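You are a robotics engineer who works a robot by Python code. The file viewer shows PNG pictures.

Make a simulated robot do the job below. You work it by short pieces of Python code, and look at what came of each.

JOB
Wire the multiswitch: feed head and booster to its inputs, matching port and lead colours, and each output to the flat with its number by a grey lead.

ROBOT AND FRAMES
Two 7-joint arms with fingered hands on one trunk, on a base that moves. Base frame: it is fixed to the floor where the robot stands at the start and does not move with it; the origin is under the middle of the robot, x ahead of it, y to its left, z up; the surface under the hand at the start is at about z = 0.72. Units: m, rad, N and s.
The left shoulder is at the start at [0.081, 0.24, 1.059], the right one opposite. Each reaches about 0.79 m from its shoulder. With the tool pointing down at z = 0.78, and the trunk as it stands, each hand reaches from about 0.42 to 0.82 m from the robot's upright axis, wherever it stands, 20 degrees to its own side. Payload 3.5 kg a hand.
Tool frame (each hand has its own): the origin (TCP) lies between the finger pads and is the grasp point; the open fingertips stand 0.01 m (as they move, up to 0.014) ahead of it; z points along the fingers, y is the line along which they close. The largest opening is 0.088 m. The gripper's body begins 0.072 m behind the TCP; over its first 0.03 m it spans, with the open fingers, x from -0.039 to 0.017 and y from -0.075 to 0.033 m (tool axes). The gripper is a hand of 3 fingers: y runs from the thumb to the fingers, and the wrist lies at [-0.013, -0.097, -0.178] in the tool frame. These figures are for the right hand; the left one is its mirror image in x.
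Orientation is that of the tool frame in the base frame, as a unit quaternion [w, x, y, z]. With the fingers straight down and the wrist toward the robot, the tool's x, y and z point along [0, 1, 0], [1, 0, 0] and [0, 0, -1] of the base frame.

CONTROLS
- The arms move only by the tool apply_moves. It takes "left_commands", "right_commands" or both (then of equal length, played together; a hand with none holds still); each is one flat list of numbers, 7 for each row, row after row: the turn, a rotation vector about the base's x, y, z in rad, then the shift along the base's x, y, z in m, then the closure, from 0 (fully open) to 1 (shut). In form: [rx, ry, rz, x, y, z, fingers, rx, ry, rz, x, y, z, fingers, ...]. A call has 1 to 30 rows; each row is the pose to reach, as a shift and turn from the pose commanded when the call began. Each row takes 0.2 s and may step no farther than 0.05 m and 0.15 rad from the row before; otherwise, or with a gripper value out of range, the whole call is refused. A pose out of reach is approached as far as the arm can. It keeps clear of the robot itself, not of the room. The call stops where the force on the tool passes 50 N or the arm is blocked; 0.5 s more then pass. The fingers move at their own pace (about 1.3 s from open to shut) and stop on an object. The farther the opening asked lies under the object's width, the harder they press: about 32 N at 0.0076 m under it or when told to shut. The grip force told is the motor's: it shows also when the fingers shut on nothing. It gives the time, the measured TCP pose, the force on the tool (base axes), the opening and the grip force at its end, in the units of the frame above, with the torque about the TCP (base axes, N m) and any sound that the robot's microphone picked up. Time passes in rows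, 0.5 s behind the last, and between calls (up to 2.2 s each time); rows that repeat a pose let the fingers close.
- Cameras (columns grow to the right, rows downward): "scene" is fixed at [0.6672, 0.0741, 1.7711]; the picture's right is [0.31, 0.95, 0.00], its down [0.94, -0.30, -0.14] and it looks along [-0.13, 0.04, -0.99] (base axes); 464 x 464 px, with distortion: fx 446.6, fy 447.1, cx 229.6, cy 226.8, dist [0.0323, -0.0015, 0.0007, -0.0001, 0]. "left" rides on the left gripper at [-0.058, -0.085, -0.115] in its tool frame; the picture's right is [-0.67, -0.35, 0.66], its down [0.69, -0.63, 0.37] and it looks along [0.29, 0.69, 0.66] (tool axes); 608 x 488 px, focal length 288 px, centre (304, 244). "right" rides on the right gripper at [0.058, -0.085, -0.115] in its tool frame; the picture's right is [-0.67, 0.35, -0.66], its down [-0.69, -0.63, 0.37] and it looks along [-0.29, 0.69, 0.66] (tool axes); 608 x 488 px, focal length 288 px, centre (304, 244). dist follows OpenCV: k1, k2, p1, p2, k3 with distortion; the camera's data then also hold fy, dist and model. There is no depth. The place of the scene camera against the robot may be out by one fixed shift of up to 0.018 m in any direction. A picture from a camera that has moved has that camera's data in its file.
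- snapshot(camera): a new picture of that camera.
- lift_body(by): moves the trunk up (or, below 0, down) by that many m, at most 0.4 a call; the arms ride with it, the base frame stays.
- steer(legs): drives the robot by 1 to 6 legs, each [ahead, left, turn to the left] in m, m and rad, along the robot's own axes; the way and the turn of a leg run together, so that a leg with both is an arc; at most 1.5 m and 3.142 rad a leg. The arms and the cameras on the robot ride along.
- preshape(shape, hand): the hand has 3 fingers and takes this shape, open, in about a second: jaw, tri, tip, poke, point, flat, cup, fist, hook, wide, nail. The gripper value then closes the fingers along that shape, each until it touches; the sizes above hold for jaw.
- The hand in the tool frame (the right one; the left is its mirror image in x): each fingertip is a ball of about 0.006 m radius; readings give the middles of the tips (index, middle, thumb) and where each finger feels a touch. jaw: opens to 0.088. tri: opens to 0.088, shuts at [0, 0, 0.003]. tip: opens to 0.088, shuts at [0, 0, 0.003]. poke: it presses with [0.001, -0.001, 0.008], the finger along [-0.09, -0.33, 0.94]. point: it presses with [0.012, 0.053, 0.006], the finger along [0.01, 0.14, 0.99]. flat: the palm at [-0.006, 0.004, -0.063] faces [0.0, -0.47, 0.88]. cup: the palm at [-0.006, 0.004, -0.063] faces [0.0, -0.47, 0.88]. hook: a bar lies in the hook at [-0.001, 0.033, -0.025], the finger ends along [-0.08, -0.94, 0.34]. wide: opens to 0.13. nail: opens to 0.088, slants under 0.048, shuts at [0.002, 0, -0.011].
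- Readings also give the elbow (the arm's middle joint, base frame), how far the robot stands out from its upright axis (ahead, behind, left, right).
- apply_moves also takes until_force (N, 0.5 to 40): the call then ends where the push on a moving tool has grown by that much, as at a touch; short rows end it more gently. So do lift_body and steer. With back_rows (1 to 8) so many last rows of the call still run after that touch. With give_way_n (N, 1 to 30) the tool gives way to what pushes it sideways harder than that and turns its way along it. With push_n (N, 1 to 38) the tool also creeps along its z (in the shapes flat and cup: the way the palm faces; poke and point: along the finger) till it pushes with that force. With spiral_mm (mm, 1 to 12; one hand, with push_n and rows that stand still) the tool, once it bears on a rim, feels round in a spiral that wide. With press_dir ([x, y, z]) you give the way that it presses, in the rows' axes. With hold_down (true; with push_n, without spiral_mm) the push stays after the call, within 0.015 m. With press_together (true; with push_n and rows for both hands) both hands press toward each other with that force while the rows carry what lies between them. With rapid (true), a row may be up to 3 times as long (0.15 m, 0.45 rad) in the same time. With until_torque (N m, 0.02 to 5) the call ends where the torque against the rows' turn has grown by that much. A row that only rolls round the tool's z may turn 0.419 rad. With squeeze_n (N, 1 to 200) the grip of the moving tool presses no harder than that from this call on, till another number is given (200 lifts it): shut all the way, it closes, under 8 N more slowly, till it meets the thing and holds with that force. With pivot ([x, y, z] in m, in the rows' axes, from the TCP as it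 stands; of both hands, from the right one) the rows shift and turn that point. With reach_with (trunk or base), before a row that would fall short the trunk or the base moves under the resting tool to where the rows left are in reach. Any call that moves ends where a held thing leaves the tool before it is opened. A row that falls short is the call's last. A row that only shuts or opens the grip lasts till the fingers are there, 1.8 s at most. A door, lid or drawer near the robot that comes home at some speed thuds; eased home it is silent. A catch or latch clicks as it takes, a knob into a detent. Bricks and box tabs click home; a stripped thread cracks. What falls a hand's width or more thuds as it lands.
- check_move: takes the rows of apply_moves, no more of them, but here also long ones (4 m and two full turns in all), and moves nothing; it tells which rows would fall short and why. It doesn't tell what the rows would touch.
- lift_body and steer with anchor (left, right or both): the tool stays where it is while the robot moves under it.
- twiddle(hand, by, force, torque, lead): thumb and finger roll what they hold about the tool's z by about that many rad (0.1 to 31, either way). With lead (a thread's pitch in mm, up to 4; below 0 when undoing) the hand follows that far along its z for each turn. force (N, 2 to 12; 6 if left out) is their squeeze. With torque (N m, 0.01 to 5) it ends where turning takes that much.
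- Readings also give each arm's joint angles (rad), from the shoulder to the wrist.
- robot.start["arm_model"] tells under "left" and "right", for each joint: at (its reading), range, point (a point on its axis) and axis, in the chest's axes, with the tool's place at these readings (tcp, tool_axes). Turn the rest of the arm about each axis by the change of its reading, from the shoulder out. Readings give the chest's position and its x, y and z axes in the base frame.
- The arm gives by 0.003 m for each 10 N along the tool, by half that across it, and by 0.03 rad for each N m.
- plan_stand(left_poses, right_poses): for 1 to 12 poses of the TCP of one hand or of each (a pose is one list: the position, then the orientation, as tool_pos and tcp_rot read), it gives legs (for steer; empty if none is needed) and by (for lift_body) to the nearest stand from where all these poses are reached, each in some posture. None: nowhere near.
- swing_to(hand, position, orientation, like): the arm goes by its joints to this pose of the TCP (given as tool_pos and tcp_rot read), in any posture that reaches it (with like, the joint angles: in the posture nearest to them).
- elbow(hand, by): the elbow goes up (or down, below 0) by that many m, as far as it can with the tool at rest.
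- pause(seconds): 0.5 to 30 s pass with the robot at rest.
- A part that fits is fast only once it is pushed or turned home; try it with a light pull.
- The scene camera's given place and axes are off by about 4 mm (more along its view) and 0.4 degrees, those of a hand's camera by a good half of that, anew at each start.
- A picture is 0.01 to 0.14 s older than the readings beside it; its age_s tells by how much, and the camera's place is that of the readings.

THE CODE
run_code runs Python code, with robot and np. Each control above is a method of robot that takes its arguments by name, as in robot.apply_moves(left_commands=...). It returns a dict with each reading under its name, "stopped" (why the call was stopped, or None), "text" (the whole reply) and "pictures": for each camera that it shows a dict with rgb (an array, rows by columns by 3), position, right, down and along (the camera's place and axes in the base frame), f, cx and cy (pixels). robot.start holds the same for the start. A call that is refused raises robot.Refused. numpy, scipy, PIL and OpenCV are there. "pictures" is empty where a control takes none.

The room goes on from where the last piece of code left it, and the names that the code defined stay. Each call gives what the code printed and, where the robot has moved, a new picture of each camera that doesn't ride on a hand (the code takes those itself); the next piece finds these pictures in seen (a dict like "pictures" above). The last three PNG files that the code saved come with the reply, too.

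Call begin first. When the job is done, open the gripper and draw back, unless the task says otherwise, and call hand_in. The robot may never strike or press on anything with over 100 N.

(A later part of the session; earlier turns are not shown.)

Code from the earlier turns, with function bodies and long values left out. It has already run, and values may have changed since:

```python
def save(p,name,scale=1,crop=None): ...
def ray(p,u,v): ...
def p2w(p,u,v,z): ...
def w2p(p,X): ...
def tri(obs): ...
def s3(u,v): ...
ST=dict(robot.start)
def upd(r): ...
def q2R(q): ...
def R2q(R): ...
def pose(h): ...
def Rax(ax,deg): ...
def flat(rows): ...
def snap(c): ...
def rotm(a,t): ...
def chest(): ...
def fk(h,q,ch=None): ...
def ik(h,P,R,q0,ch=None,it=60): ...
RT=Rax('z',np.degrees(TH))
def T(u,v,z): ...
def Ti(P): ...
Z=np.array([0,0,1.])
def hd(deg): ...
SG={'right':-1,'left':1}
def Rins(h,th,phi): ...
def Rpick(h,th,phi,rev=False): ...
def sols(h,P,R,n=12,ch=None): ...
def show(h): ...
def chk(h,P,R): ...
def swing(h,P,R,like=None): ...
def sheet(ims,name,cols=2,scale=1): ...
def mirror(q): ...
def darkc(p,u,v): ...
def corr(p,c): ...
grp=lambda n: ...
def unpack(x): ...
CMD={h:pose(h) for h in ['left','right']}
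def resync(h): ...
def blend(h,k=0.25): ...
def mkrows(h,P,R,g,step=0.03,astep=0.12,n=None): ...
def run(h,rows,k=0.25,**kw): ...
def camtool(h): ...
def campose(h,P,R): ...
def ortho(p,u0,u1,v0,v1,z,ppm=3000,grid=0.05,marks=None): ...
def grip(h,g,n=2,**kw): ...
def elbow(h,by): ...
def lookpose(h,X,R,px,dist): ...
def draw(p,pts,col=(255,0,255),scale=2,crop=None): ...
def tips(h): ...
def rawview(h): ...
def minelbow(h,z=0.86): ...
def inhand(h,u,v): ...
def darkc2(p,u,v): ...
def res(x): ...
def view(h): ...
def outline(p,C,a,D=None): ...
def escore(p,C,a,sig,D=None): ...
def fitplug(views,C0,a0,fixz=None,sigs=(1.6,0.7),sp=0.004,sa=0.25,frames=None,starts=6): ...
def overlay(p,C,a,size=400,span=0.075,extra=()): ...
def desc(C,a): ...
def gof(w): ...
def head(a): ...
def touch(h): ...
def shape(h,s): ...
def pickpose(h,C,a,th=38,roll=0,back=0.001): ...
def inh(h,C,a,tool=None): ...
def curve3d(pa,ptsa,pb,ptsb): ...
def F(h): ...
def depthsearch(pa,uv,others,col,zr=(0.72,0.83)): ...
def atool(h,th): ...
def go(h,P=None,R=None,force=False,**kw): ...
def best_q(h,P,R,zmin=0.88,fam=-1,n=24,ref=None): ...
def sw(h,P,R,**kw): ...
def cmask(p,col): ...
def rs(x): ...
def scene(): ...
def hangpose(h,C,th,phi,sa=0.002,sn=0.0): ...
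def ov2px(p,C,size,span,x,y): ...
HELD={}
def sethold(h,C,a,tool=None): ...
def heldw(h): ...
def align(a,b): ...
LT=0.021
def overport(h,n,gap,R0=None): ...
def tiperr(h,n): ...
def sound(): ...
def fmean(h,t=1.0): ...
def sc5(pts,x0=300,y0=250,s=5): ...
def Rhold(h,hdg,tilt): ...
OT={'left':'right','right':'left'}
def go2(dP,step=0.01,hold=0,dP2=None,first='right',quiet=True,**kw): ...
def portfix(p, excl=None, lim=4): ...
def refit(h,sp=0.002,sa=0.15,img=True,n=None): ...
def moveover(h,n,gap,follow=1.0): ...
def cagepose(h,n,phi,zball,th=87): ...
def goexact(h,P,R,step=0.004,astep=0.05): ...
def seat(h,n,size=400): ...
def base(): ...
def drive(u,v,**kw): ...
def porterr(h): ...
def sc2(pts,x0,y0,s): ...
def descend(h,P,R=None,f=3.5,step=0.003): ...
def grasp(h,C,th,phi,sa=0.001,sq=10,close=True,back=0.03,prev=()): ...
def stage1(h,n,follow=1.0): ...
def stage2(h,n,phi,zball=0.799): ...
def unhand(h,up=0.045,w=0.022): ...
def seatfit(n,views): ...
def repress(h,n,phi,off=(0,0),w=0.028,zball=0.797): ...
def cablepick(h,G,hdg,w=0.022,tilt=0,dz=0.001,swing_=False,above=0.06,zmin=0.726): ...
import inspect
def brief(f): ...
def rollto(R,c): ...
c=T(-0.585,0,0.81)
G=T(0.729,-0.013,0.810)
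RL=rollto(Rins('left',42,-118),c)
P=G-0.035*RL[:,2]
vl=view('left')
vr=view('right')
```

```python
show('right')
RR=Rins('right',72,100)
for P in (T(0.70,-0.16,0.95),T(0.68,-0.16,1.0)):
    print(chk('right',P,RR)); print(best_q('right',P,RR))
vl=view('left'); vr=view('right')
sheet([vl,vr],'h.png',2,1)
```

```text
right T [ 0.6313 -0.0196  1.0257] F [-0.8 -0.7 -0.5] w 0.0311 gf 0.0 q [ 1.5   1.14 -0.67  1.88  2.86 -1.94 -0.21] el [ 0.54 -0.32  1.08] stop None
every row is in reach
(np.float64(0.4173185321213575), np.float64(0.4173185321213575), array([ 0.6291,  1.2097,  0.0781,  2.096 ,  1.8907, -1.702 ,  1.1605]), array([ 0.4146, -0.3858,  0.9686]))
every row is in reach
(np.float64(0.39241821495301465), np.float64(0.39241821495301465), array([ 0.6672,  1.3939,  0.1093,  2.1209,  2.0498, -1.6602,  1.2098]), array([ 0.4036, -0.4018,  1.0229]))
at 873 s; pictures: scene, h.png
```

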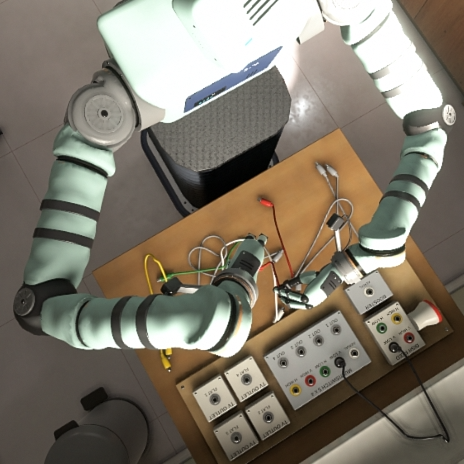

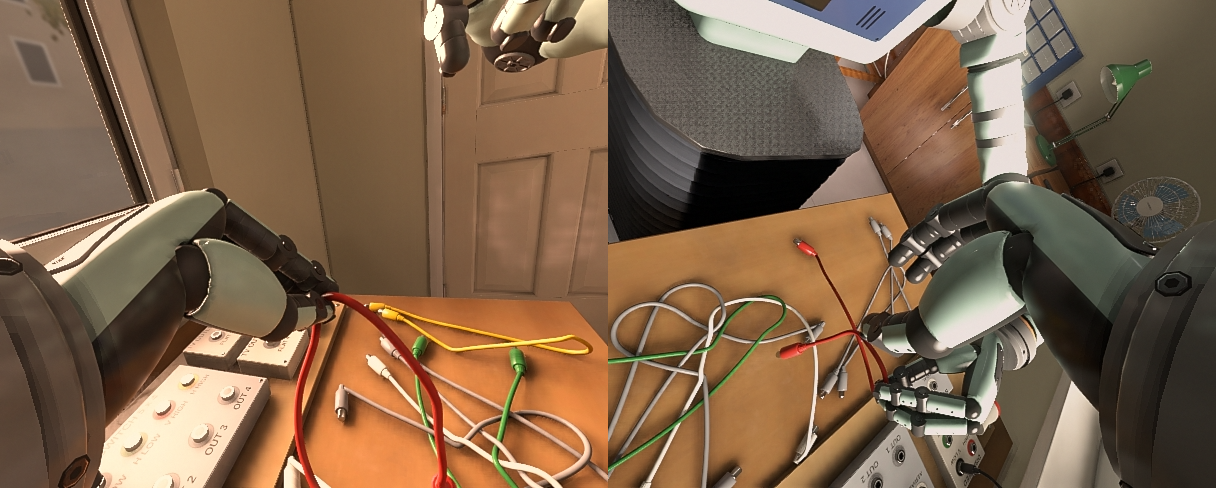

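```python
go('right',T(0.70,-0.17,0.95),RR,quiet=False)
RL=Rins('left',65,-95)
go('left',T(0.71,0.09,0.975),RL,step=0.015,astep=0.08,hold=4)
upd(robot.pause(seconds=1.5))
vl=view('left'); vr=view('right'); s=scene()
sheet([vl,vr],'h.png',2,1); save(s,'s.png',3,(180,160,400,360))
```

```text
right T [ 0.7003 -0.1713  0.9503] F [ 0.1  0.1 -0.3] w 0.0311 gf 0.0 q [ 0.96  1.81 -0.62  2.11  1.97 -0.92  0.86] el [ 0.37 -0.4   1.13] stop None
left T [0.7106 0.088  0.9748] F [-0.5  0.1 -0.3] w 0.0001 gf 19.7 q [ 1.68  0.83 -1.05  2.05  1.5  -1.56  2.14] el [0.6  0.47 1.08] stop None
at 882 s; pictures: scene, h.png, s.png
```

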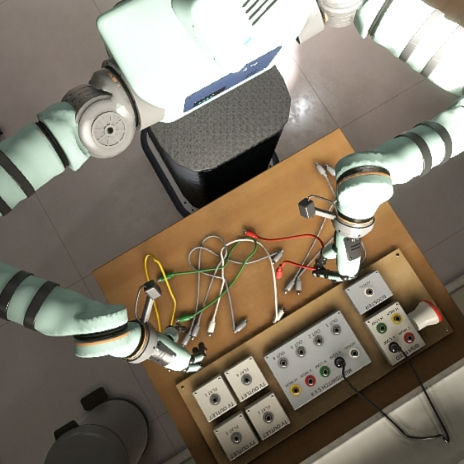

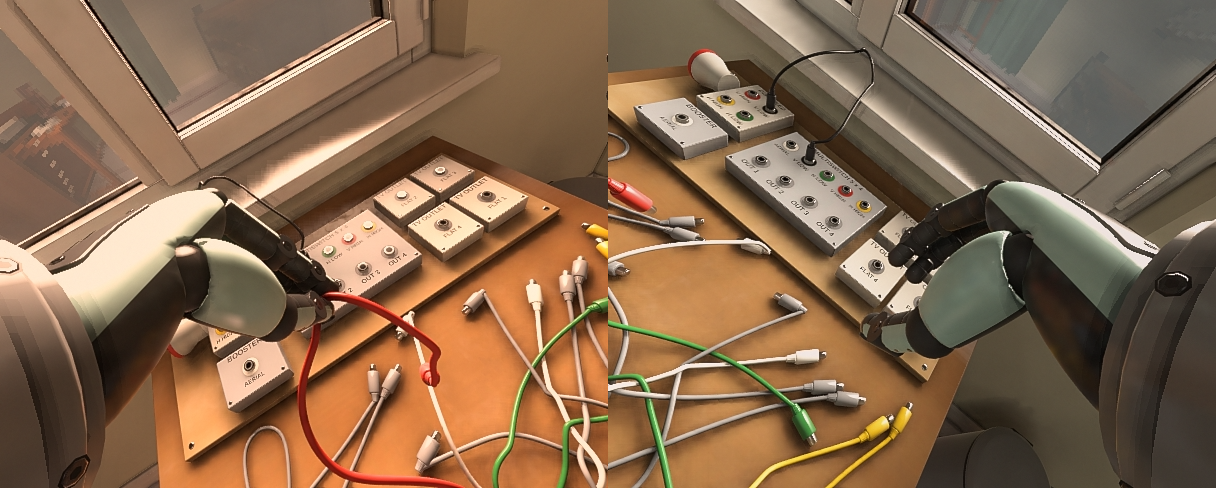

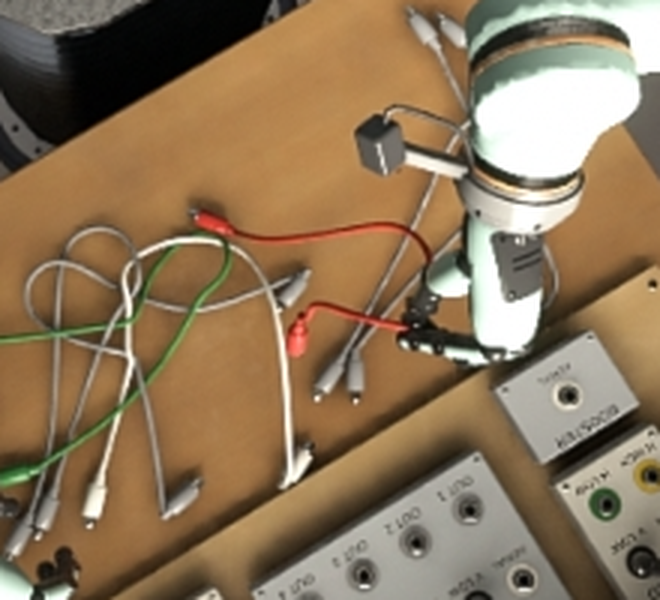

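```python
C,res=tri([(vl,429,378),(vr,22,194),(s,*sc2([(297,338)],180,160,3)[0])]); print(Ti(C),res)
P=C+T(0.0,-0.075,0.0)
go('right',P,RR,hold=3)
vl=view('left'); vr=view('right')
sheet([overlay(vl,C,-Z,500,0.1),overlay(vr,C,-Z,500,0.1)],'h.png',2,1); save(vr,'a.png')
```

```text
[0.6814 0.043  0.8405] [[-1.5, -2.5], [-0.8, 1.1], [-0.0, -0.6]]
right T [ 0.682  -0.0306  0.8429] F [-0.7 -0.  -0.4] w 0.0311 gf 0.1 q [ 1.    1.28 -0.83  2.3   1.24 -1.22  1.59] el [ 0.47 -0.37  1.01] stop None
at 884 s; pictures: scene, h.png, a.png
```

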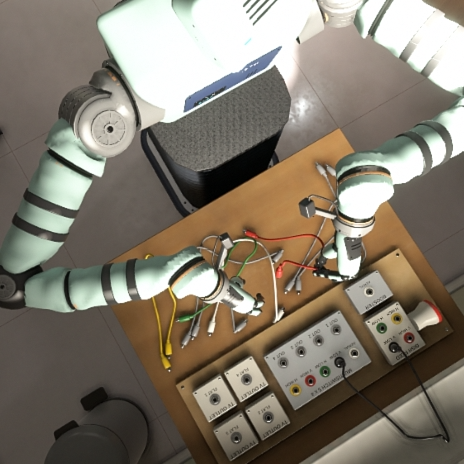

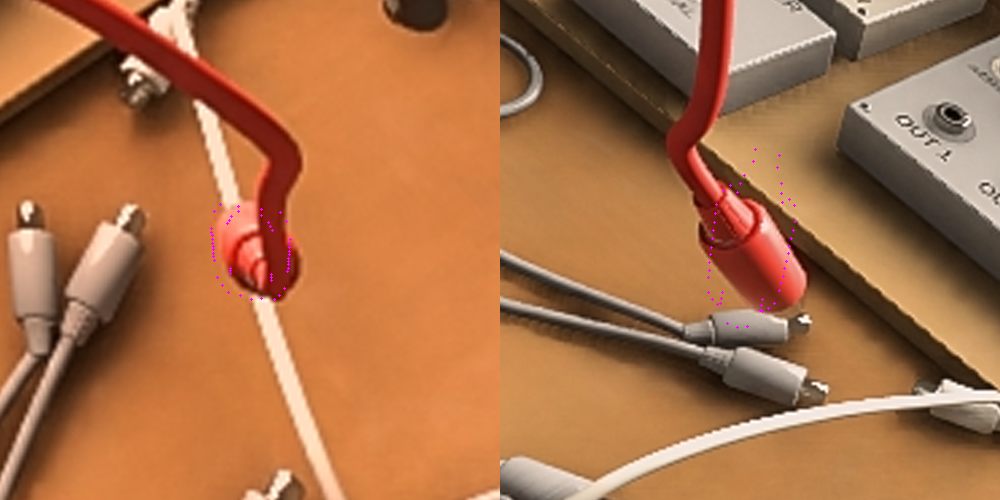

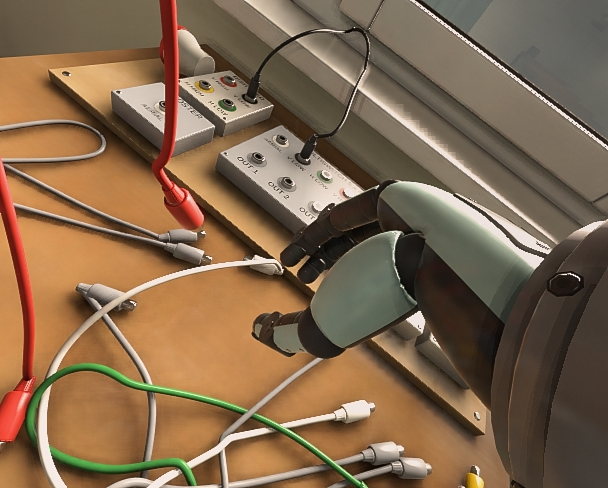

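```python
vl=portfix(vl); vr=portfix(vr)
a0=T(0.55,0,-0.83)
C,a,sc=fitplug([vl,vr],C,a0,starts=8,sp=0.004,sa=0.3); print(desc(C,a),Ti(a),sc)
sheet([overlay(vl,C,a,500,0.08),overlay(vr,C,a,500,0.08)],'h.png',2,1)
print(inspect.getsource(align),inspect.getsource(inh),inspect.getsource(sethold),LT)
```

```text
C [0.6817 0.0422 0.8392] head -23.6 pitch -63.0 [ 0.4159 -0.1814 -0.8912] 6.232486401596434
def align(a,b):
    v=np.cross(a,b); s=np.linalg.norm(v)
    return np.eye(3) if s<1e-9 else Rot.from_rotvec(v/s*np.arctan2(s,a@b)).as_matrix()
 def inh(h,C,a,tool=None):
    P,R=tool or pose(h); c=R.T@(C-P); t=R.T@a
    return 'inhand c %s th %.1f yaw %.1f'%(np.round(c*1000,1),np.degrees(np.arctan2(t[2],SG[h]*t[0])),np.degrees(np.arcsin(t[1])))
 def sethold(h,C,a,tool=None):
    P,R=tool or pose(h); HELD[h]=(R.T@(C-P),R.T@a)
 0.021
at 884 s; pictures: h.png
```

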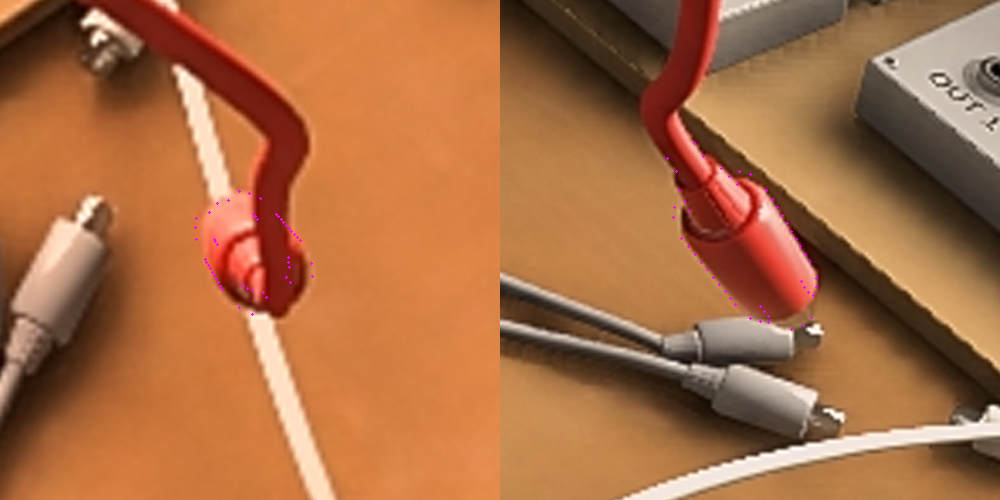

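```python
def hangpose2(h,C,ax,th,phi,sa=0.001):
    A=align(-Z,ax); R=A@Rins(h,th,phi); a,n=atool(h,th); return C-R@(sa*a+np.array([0,0.0005,0.0035])),R,A@hd(phi)
def approach(h,C,ax,th,phi,back=0.03,prev=(),sa=0.001):
    o=OT[h]; P,R,d=hangpose2(h,C,ax,th,phi,sa)
    go(h,P-back*d,R,g=gof(0.032),step=0.015,hold=3,quiet=True); va=portfix(view(h)); vb=portfix(view(o))
    C,ax,sc=fitplug([va,vb,*prev],C,ax,starts=6,sa=0.15); print(desc(C,ax),round(sc,1))
    sheet([overlay(va,C,ax,400,0.07),overlay(vb,C,ax,400,0.07)],'r.png',2); return C,ax,va
def take(h,C,ax,th,phi,sa=0.001,sq=10,close=True,prev=()):
    o=OT[h]; P,R,d=hangpose2(h,C,ax,th,phi,sa)
    go(h,P,R,step=0.006,astep=0.05,hold=3,quiet=True); v0=portfix(view(h)); v1=portfix(view(o))
    C2,ax2,sc=fitplug([v0,v1,*prev],C,ax,starts=3,sa=0.07,sp=0.002); print(desc(C2,ax2),round(sc,1),inh(h,C2,ax2))
    P2,_,_=hangpose2(h,C2,ax,th,phi,sa); e=P2-pose(h)[0]
    ims=[overlay(v0,C2,ax2,300,0.07),overlay(v1,C2,ax2,300,0.07)]
    if np.linalg.norm(e)>0.006: print('too far off',e); sheet(ims,'r.png',4); return None
    if np.linalg.norm(e)>0.0015: go(h,CMD[h][0]+e,R,step=0.003,hold=2,quiet=True,k=0)
    if close:
        grip(h,gof(0.021),n=3); grip(h,1.0,n=4,squeeze_n=sq); print('w',ST[h+'_gripper_width'],'gf',ST[h+'_finger_force'],touch(h),ST['stopped'])
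        a,n=atool(h,th+3); HELD[h]=(sa*a+np.array([0,0.0015,0.004]),a)
        ims+=[overlay(view(k),*heldw(h),300,0.07) for k in (h,o)]
    sheet(ims,'r.png',4); return C2
C,a,va=approach('right',C,a,72,100,prev=[vr]); show('right')
```

```text
C [0.6828 0.0427 0.8373] head -30.2 pitch -62.1 6.3
right T [0.6825 0.0129 0.851 ] F [-0.2  0.3 -0.3] w 0.0321 gf 0.0 q [ 0.97  1.01 -0.95  2.47  0.7  -1.68  1.83] el [ 0.49 -0.33  0.95] stop None
at 886 s; pictures: scene, r.png
```

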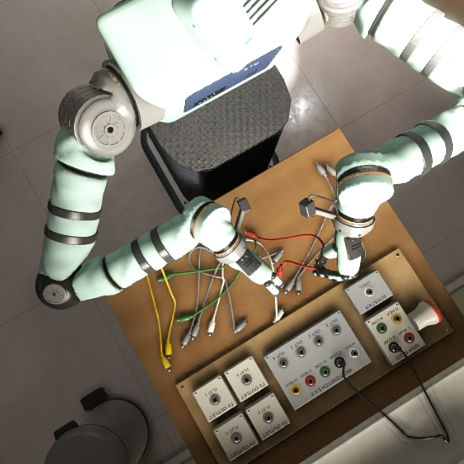

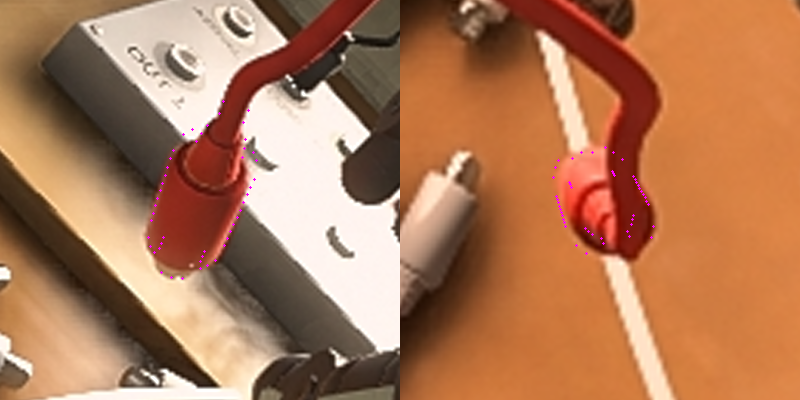

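```python
vb=portfix(view('left'))
sheet([overlay(v,C,None,500,0.06) for v in (va,vr,vb)],'r.png',3)
```

```text
at 886 s; pictures: r.png
```

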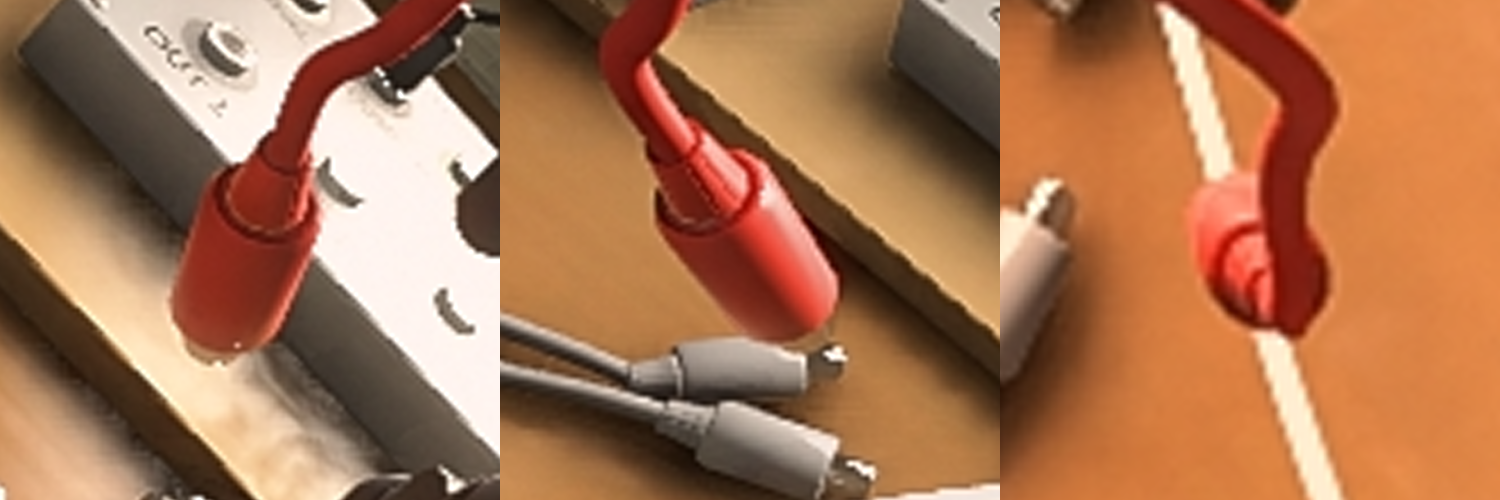

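```python
def ovpx(p,C,x,y,size=500,span=0.06):
    c=w2p(p,C); dist=(C-p['position'])@p['along']; sc=size/(span*p['f']/dist); return (p,c[0]+(x-size/2)/sc,c[1]+(y-size/2)/sc)
A_,r1=tri([ovpx(va,C,267,203),ovpx(vr,C,210,195),ovpx(vb,C,268,274)])
B_,r2=tri([ovpx(va,C,223,312),ovpx(vr,C,285,297),ovpx(vb,C,243,225)])
print(Ti(A_),r1,Ti(B_),r2,np.linalg.norm(B_-A_))
C1=(A_+B_)/2; a1=(B_-A_)/np.linalg.norm(B_-A_); print(desc(C1,a1))
C2,a2,sc=fitplug([va,vr],C1,a1,starts=6,sp=0.002,sa=0.1); print(desc(C2,a2),sc)
sheet([overlay(v,C2,a2,400,0.06) for v in (va,vr,vb)],'r.png',3)
```

```text
[0.6777 0.045  0.8473] [[0.8, -0.7], [-0.1, 1.2], [-0.3, 0.2]] [0.6878 0.0398 0.8258] [[0.9, -1.3], [0.3, 1.7], [-0.3, 0.5]] 0.024256408722639407
C [0.6827 0.0424 0.8365] head -27.1 pitch -62.1
C [0.6831 0.043  0.8369] head -31.0 pitch -62.2 6.995947410999571
at 886 s; pictures: r.png
```

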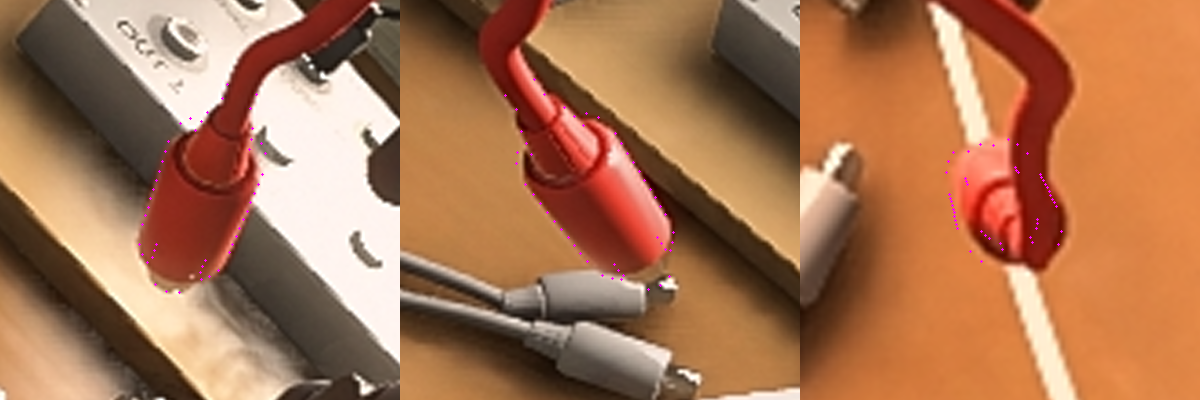

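```python
C=take('right',C1,a1,72,100); show('right')
```

```text
C [0.6823 0.0444 0.8358] head -24.9 pitch -65.6 4.4 inhand c [ 1.3 -0.6  4.8] th 74.8 yaw -2.4
w 0.0 gf 9.9 None None
right T [0.6806 0.0434 0.8389] F [-0.8 -0.1  0.3] w 0.0 gf 9.9 q [ 1.    0.87 -1.01  2.42  0.69 -1.83  1.87] el [ 0.51 -0.29  0.92] stop None
at 893 s; pictures: scene, r.png
```

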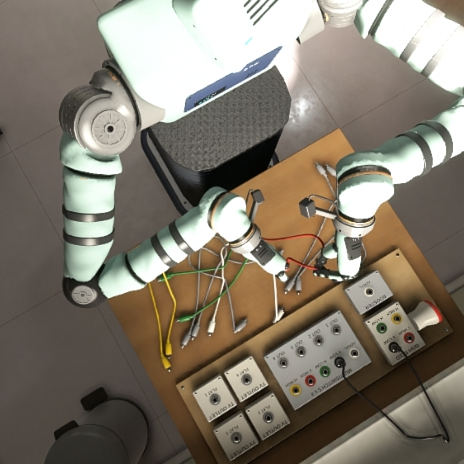

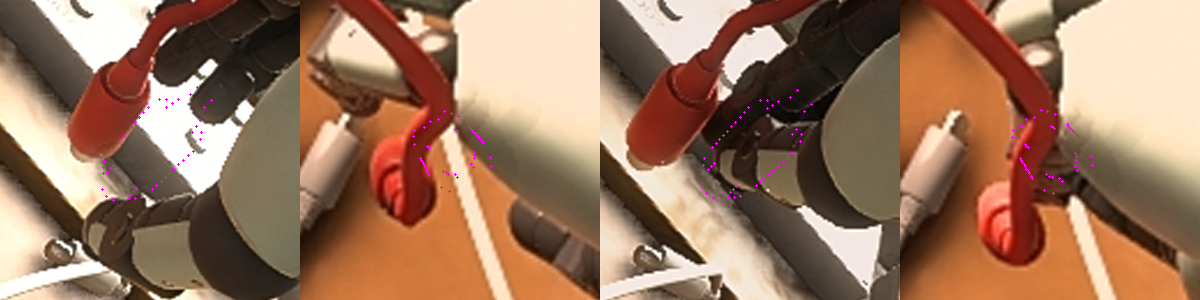

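```python
grip('right',gof(0.032),n=3)
go('right',T(0.682,-0.02,0.845),RR,step=0.012,hold=4)
upd(robot.pause(seconds=1))
vr2=portfix(view('right')); vl2=portfix(view('left')); s=scene()
C,a,sc=fitplug([vr2,vl2],C1,a1,starts=6,sp=0.003,sa=0.12); print(desc(C,a),sc)
save(vr2,'a.png',2,(100,0,400,300)); save(vl2,'b.png',2,(280,230,500,420))
sheet([overlay(v,C,a,400,0.06) for v in (vr2,vl2)],'r.png',2)
```

```text
right T [ 0.6819 -0.0207  0.8438] F [0.4 0.5 0.7] w 0.0321 gf 0.1 q [ 0.97  1.23 -0.78  2.3   1.26 -1.29  1.61] el [ 0.47 -0.36  0.99] stop None
C [0.6828 0.0472 0.8365] head -29.0 pitch -61.8 6.0500128791693735
at 903 s; pictures: scene, a.png, b.png, r.png
```

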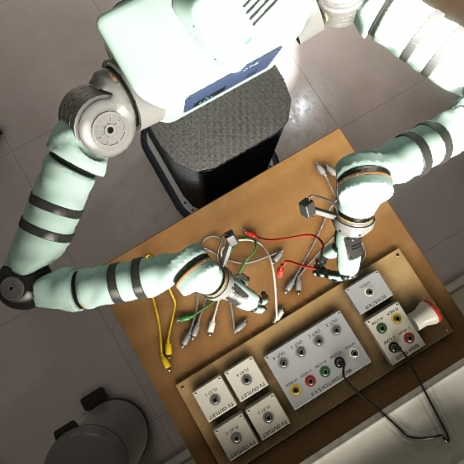

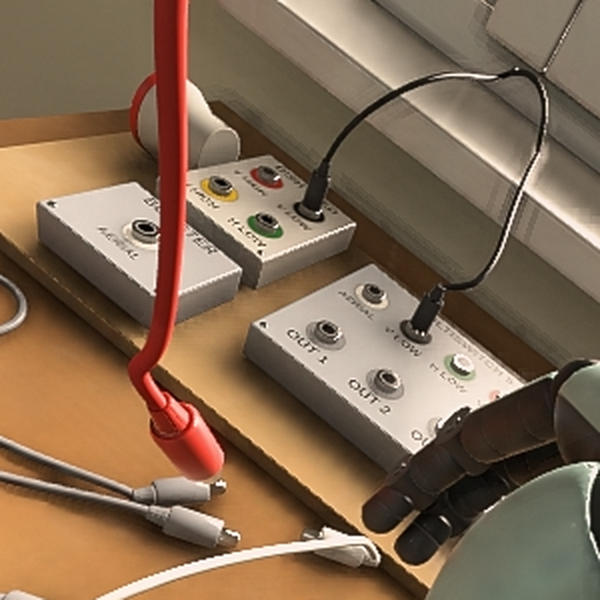

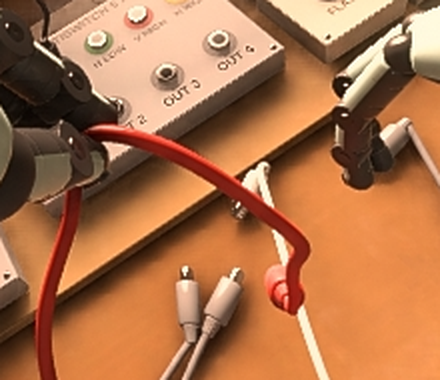

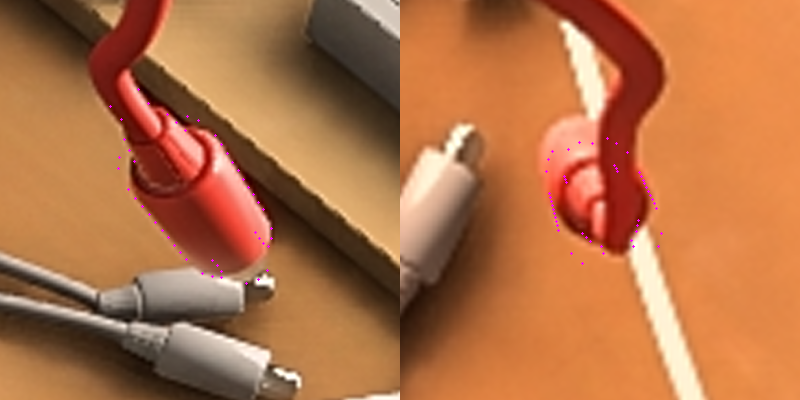

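```python
cv=curve3d(vr2,sc2([(140,375),(158,345),(168,280),(172,200),(172,100),(172,10)],100,0,2),vl2,sc2([(296,312),(293,275),(302,248),(285,225),(250,200),(200,168),(150,142),(100,130)],280,230,2))
A_,r1=tri([ovpx(vr2,C,170,160,400),ovpx(vl2,C,205,200,400)]); B_,r2=tri([ovpx(vr2,C,230,240,400),ovpx(vl2,C,180,152,400)])
print(Ti(A_),r1,Ti(B_),r2)
Cn=(A_+B_)/2
for th,phi in ((72,100),(60,100),(55,100),(60,70),(65,60),(55,70)):
    P,R,d=hangpose2('right',Cn,a1,th,phi); print(th,phi,[np.round(R.T@(X-P)*1000).tolist() for X in cv],chk('right',P,R)[:40])
```

```text
[0.6701 0.0532 0.8649] [[1.3, -0.2], [0.2, 0.9]]
[0.6722 0.0519 0.8744] [[-0.0, -0.0], [0.0, -0.0]]
[0.6725 0.052  0.8919] [[-0.3, 0.0], [0.0, -0.2]]
[0.6714 0.0524 0.9095] [[-0.1, -0.0], [0.0, -0.1]]
[0.6693 0.0527 0.9266] [[0.1, -0.0], [0.0, 0.1]]
[0.6678 0.053  0.9384] [[0.1, -0.0], [0.0, 0.1]]
[0.679  0.0491 0.8469] [[2.6, -0.5], [0.3, 1.9]] [0.6909 0.044  0.8237] [[3.2, -0.7], [0.3, 2.4]]
72 100 [[10.0, -0.0, -28.0], [8.0, 5.0, -36.0], [8.0, 12.0, -52.0], [9.0, 17.0, -69.0], [10.0, 22.0, -85.0], [10.0, 25.0, -97.0]] every row is in reach
60 100 [[16.0, -0.0, -25.0], [16.0, 5.0, -33.0], [20.0, 12.0, -49.0], [24.0, 17.0, -65.0], [28.0, 22.0, -81.0], [31.0, 25.0, -92.0]] every row is in reach
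55 100 [[19.0, -0.0, -24.0], [19.0, 5.0, -32.0], [24.0, 12.0, -47.0], [30.0, 17.0, -63.0], [35.0, 22.0, -79.0], [39.0, 25.0, -89.0]] every row is in reach
60 70 [[16.0, -0.0, -25.0], [18.0, 6.0, -32.0], [25.0, 15.0, -46.0], [33.0, 22.0, -60.0], [39.0, 28.0, -75.0], [44.0, 32.0, -85.0]] every row is in reach
65 60 [[13.0, 0.0, -27.0], [16.0, 7.0, -33.0], [23.0, 15.0, -47.0], [30.0, 22.0, -61.0], [37.0, 28.0, -76.0], [41.0, 33.0, -86.0]] every row is in reach
55 70 [[18.0, -0.0, -24.0], [21.0, 6.0, -30.0], [30.0, 15.0, -43.0], [38.0, 22.0, -57.0], [46.0, 28.0, -71.0], [52.0, 32.0, -81.0]] every row is in reach
at 903 s; pictures: scene
```

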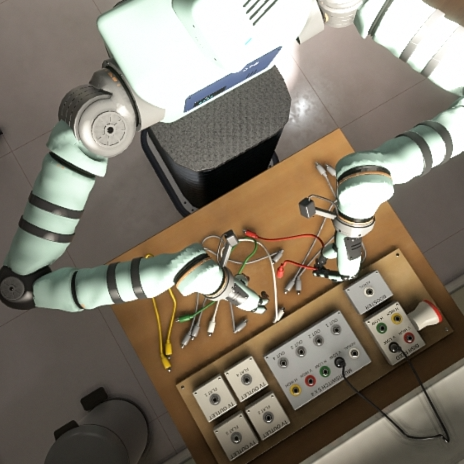

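```python
C,a,va=approach('right',Cn,a1,62,65,prev=[vr2]); show('right')
C2,a2,sc=fitplug([va,vr2],C,a,starts=6,sp=0.003,sa=0.1); print(desc(C2,a2),sc)
sheet([overlay(v,C2,a2,400,0.06) for v in (va,vr2,vl2)],'r.png',3)
```

```text
C [0.6835 0.0459 0.8347] head -30.0 pitch -61.6 6.1
right T [0.6694 0.0194 0.8393] F [ 0.2 -0.8  0.2] w 0.0321 gf 0.0 q [ 0.72  0.71 -0.98  2.45  0.31 -2.1   2.39] el [ 0.46 -0.27  0.85] stop None
C [0.6835 0.046  0.8348] head -30.3 pitch -61.6 6.700877989758977
at 905 s; pictures: scene, r.png
```

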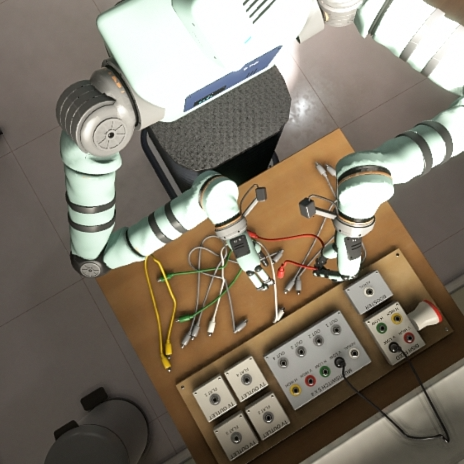

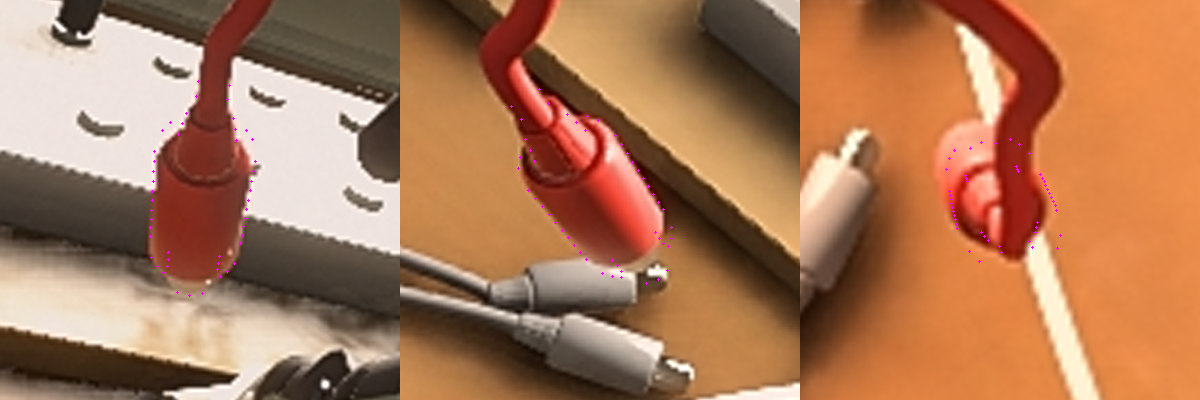

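```python
vq=view('left'); print('left portfix shift px',w2p(vl2,C2)-w2p(vq,C2),vl2.get('nfix'))
minelbow('right',0.87); resync('right'); show('right')
C=take('right',C2,a2,62,65,prev=[va]); show('right')
```

```text
left portfix shift px [ 0.4423 -0.1383] 3
right T [0.6697 0.0194 0.8394] F [ 1.6 -0.7 -0.2] w 0.0321 gf 0.0 q [ 1.01  0.85 -1.25  2.47  0.54 -2.28  2.8 ] el [ 0.51 -0.29  0.91] stop None
right T [0.6697 0.0194 0.8394] F [ 1.6 -0.7 -0.2] w 0.0321 gf 0.0 q [ 1.01  0.85 -1.25  2.47  0.54 -2.28  2.8 ] el [ 0.51 -0.29  0.91] stop None
C [0.6846 0.0461 0.8341] head -28.5 pitch -61.9 5.7 inhand c [-0.3  1.1  6.1] th 62.8 yaw 0.1
w 0.0071 gf 7.5 [[0.0038, 0.0053, 0.0023], [-0.0051, 0.0069, 0.004], [-0.0007, -0.0062, 0.003]] None
right T [0.6815 0.0474 0.8366] F [-0.5  0.8  0. ] w 0.0071 gf 7.5 q [ 0.92  0.68 -1.12  2.37  0.48 -2.27  2.61] el [ 0.5  -0.25  0.87] stop None
at 911 s; pictures: scene, r.png
```

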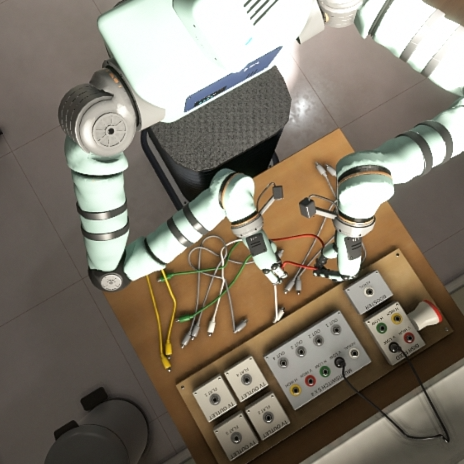

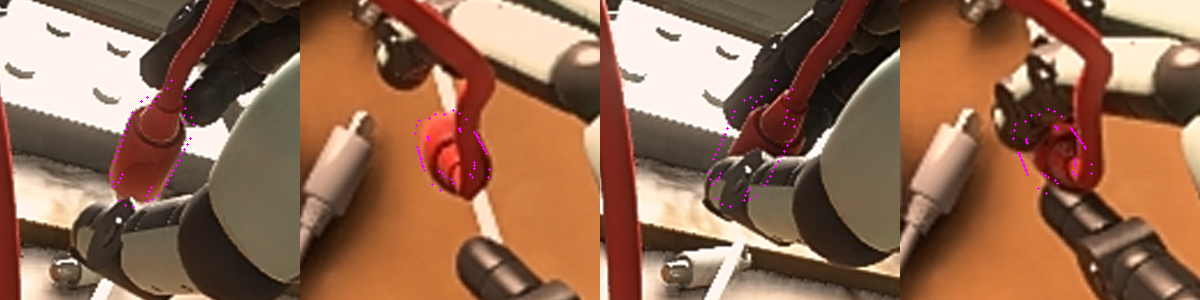

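```python
ims=refit('right',sp=0.003,sa=0.25)
va=view('right'); vb=view('left')
Ch,ah=heldw('right')
sheet(ims+[overlay(va,Ch,None,400,0.06),overlay(vb,Ch,None,400,0.06)],'r.png',2); show('right'); print(touch('right'))
```

```text
inhand c [-3.1  0.2  4.6] th 65.0 yaw -6.8 4.9 1 4
right T [0.6815 0.0474 0.8366] F [-0.5  0.8  0. ] w 0.0071 gf 7.5 q [ 0.92  0.68 -1.12  2.37  0.48 -2.27  2.61] el [ 0.5  -0.25  0.87] stop None
[[0.0038, 0.0053, 0.0023], [-0.0051, 0.0069, 0.004], [-0.0007, -0.0062, 0.003]]
at 911 s; pictures: r.png
```

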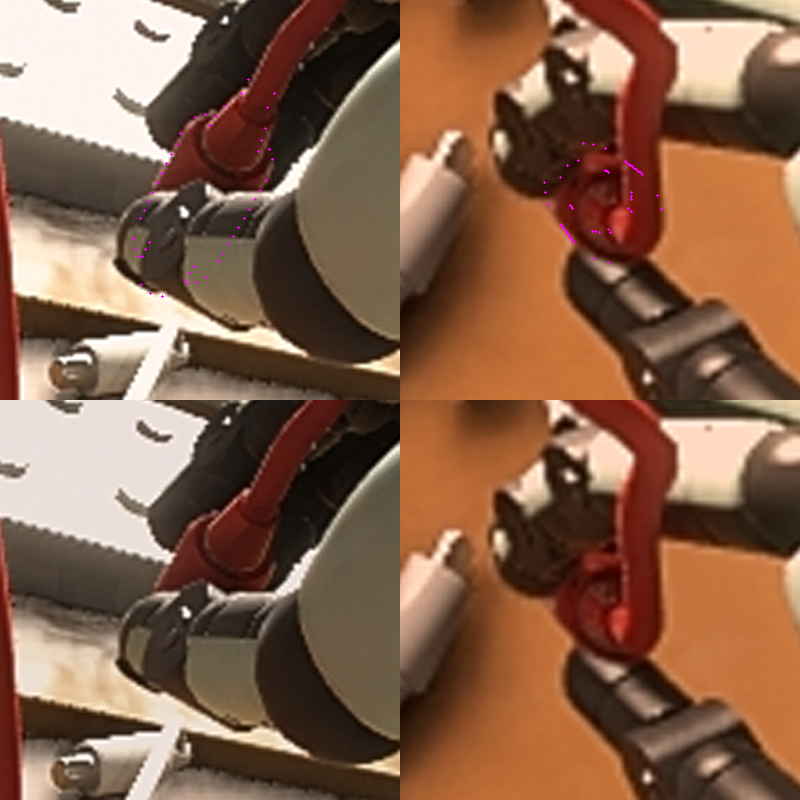

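```python
def upright(h,phi,C=None,astep=0.06):
    c,a=HELD[h]; R0=CMD[h][1]; R=align(R0@a,-Z)@R0
    ix=-SG[h]*R[:,0]; cur=np.degrees(np.arctan2(*Ti(ix)[[1,0]])); d=(phi-cur+180)%360-180
    R=Rax('z',d)@R
    if C is None: C=heldw(h)[0]
    go(h,C-R@c,R,astep=astep,step=0.01,quiet=True)
print(SG)
Cw=heldw('right')[0]
upright('right',100); show('right')
go('left',Cw+T(-0.035,0.095,0.11),Rins('left',55,-85),step=0.012,astep=0.06,hold=2)
ims=refit('right',sp=0.003,sa=0.2)
sheet(ims,'r.png',2); sheet([view('left'),view('right')],'h.png'); show('right'); print(touch('right'))
```

```text
{'right': -1, 'left': 1}
right T [0.6824 0.0461 0.8365] F [-0.7 -0.3  0.6] w 0.0072 gf 8.4 q [ 1.16  1.12 -1.09  2.33  0.88 -1.22  1.98] el [ 0.51 -0.33  1.  ] stop None
left T [0.6479 0.1415 0.9429] F [-0.1 -0.3 -0.1] w 0.0001 gf 20.3 q [ 1.5   1.02 -1.04  2.45  1.29 -1.6   2.58] el [0.56 0.53 1.06] stop None
inhand c [-3.   1.   2.9] th 72.2 yaw -6.5 4.9 None None
right T [0.6822 0.0464 0.8364] F [-0.7  0.4  0.2] w 0.0072 gf 9.8 q [ 1.16  1.12 -1.09  2.33  0.88 -1.22  1.98] el [ 0.51 -0.33  1.  ] stop None
[[0.0026, 0.0044, 0.0009], [-0.0064, 0.0065, 0.0033], [-0.0011, -0.0061, 0.0012]]
at 920 s; pictures: scene, r.png, h.png
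```

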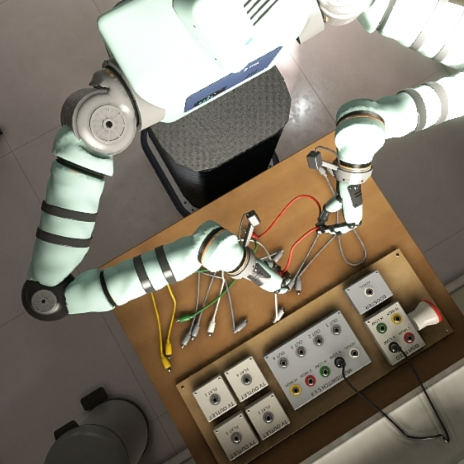

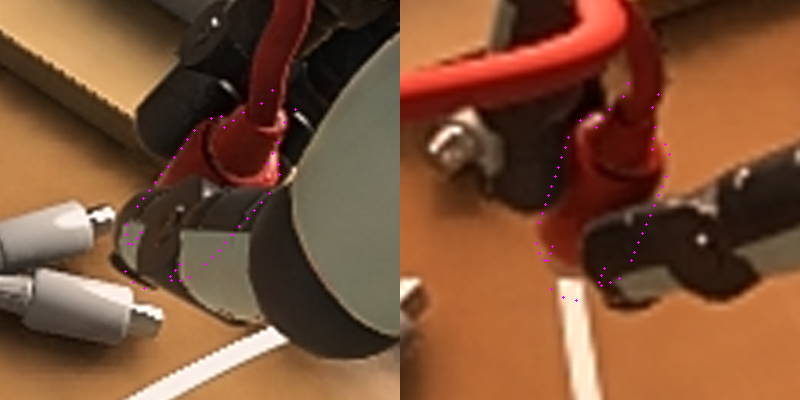

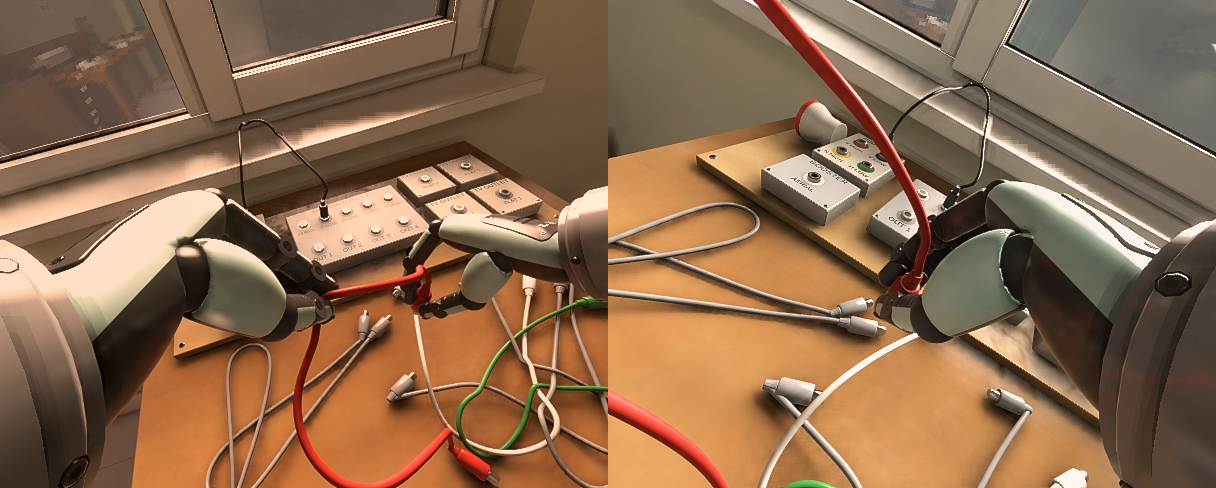

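```python
go('left',CMD['left'][0]+T(0.005,-0.012,-0.003),step=0.008,quiet=True)
go2(T(0.02,0.03,0.09),step=0.015,hold=2,quiet=False)
sheet([view('left'),view('right')],'h.png')
print(base(),ST['chest_pos'] if 'chest_pos' in ST else [k for k in ST])
```

```text
right T [0.7019 0.0766 0.927 ] F [ 0.  -0.7  0.4] w 0.006 gf 10.3 q [ 1.44  1.09 -1.04  2.28  1.22 -1.35  2.01] el [ 0.54 -0.31  1.05] stop None
[0.2068 0.1231 0.222 ] ['stopped', 'text', 'clock', 'left_tool_pos', 'left_tcp_rot', 'left_wrist_force', 'left_wrist_torque', 'left_gripper_width', 'left_finger_force', 'left_shape', 'left_fingertips', 'left_joint angles', 'left_elbow', 'right_tool_pos', 'right_tcp_rot', 'right_wrist_force', 'right_wrist_torque', 'right_gripper_width', 'right_finger_force', 'right_shape', 'right_fingertips', 'right_joint angles', 'right_elbow', 'trunk travel left (down, up)', 'robot x, y, heading', 'stands out', 'chest position', 'chest axes', 'pictures', 'arm_model', "right joints allow a turn about the tool's z of", "left joints allow a turn about the tool's z of", 'right hand out of reach, approached as far as the arm can', 'left_mean force', 'right_mean force', 'right_touch', 'stopped in row 8 (right hand)', 'stopped in row 7 (right hand)', 'stopped in row 6 (right hand)', 'stopped in row 4 (right hand)', 'stopped in row 1 (right hand)', 'left hand out of reach, approached as far as the arm can', 'left_touch', 'stopped in row 8 (left hand)', 'stopped in row 11 (right hand)', 'stopped in row 10 (right hand)', 'stopped in row 14 (right hand)', 'stopped in row 15 (right hand)', 'heard', 'stopped in row 2 (right hand)', 'stopped in row 15 (left hand)', 'stopped in row 3 (left hand)', 'stopped in row 5 (right hand)']
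at 926 s; pictures: scene, h.png
```

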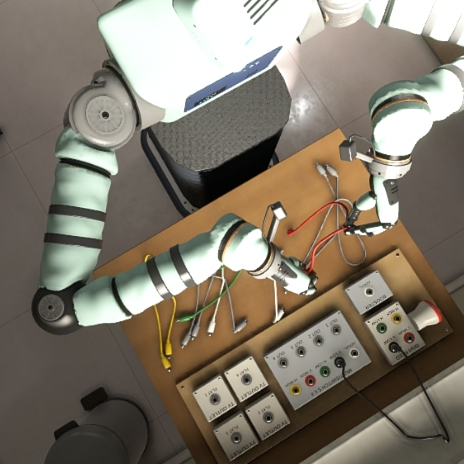

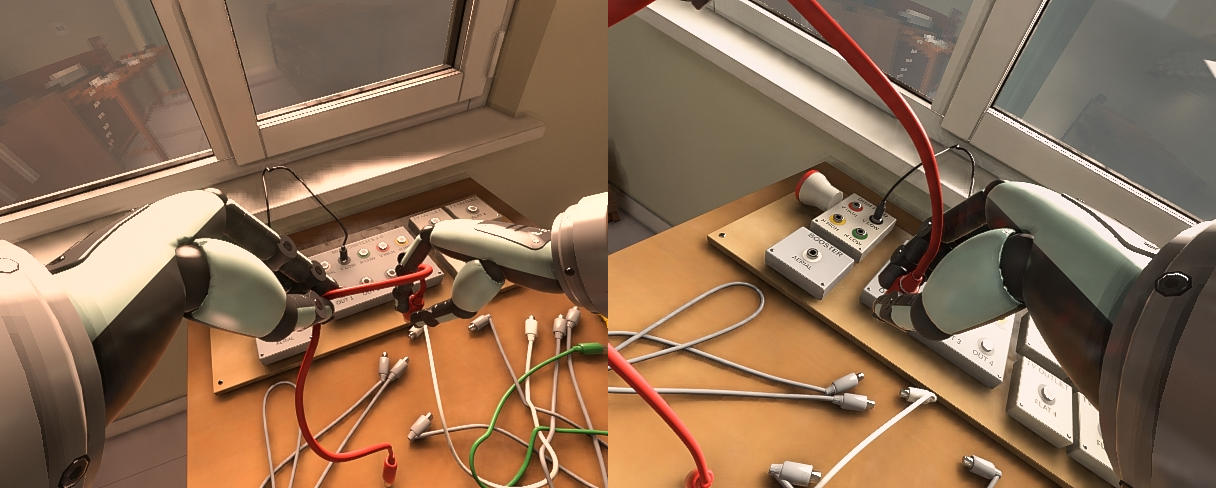

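```python
grip('right',1.0,n=1,squeeze_n=7); show('right')
drive(0.21,0.05)
go2(T(0.10,0.0,0.0),step=0.015,quiet=False)
upd(robot.lift_body(by=-0.08,anchor='both')); resync('left'); resync('right'); show('left'); show('right'); print(touch('right'))
ims=refit('right',sp=0.002,sa=0.15)
sheet(ims,'r.png',2); sheet([view('left'),view('right')],'h.png')
```

```text
right T [0.7019 0.0767 0.9268] F [-0.8  0.3  0. ] w 0.0067 gf 7.8 q [ 1.44  1.09 -1.04  2.28  1.22 -1.35  2.01] el [ 0.54 -0.31  1.05] stop None
base [0.2083 0.0506 0.215 ] None
right T [0.8055 0.0043 0.9274] F [-0.7 -0.2 -0.3] w 0.0067 gf 6.7 q [ 1.48  0.97 -1.03  1.87  1.28 -1.17  1.66] el [ 0.57 -0.35  1.05] stop None
left T [0.7778 0.0852 1.0289] F [ 0.1 -0.9 -1.8] w 0.0001 gf 20.4 q [ 1.97  1.09 -0.83  1.95  1.85 -1.65  2.14] el [0.6  0.44 1.05] stop None
right T [0.8052 0.0039 0.9281] F [0.  0.1 0.9] w 0.006 gf 6.4 q [ 1.78  1.1  -0.94  2.    1.56 -1.4   1.77] el [ 0.6  -0.35  1.  ] stop None
[-, [-0.0068, 0.0076, 0.0027], [-0.0019, -0.0057, 0.0017]]
inhand c [-4.  -0.7  2.4] th 69.8 yaw -6.5 4.9 8 7
at 933 s; pictures: scene, r.png, h.png
```

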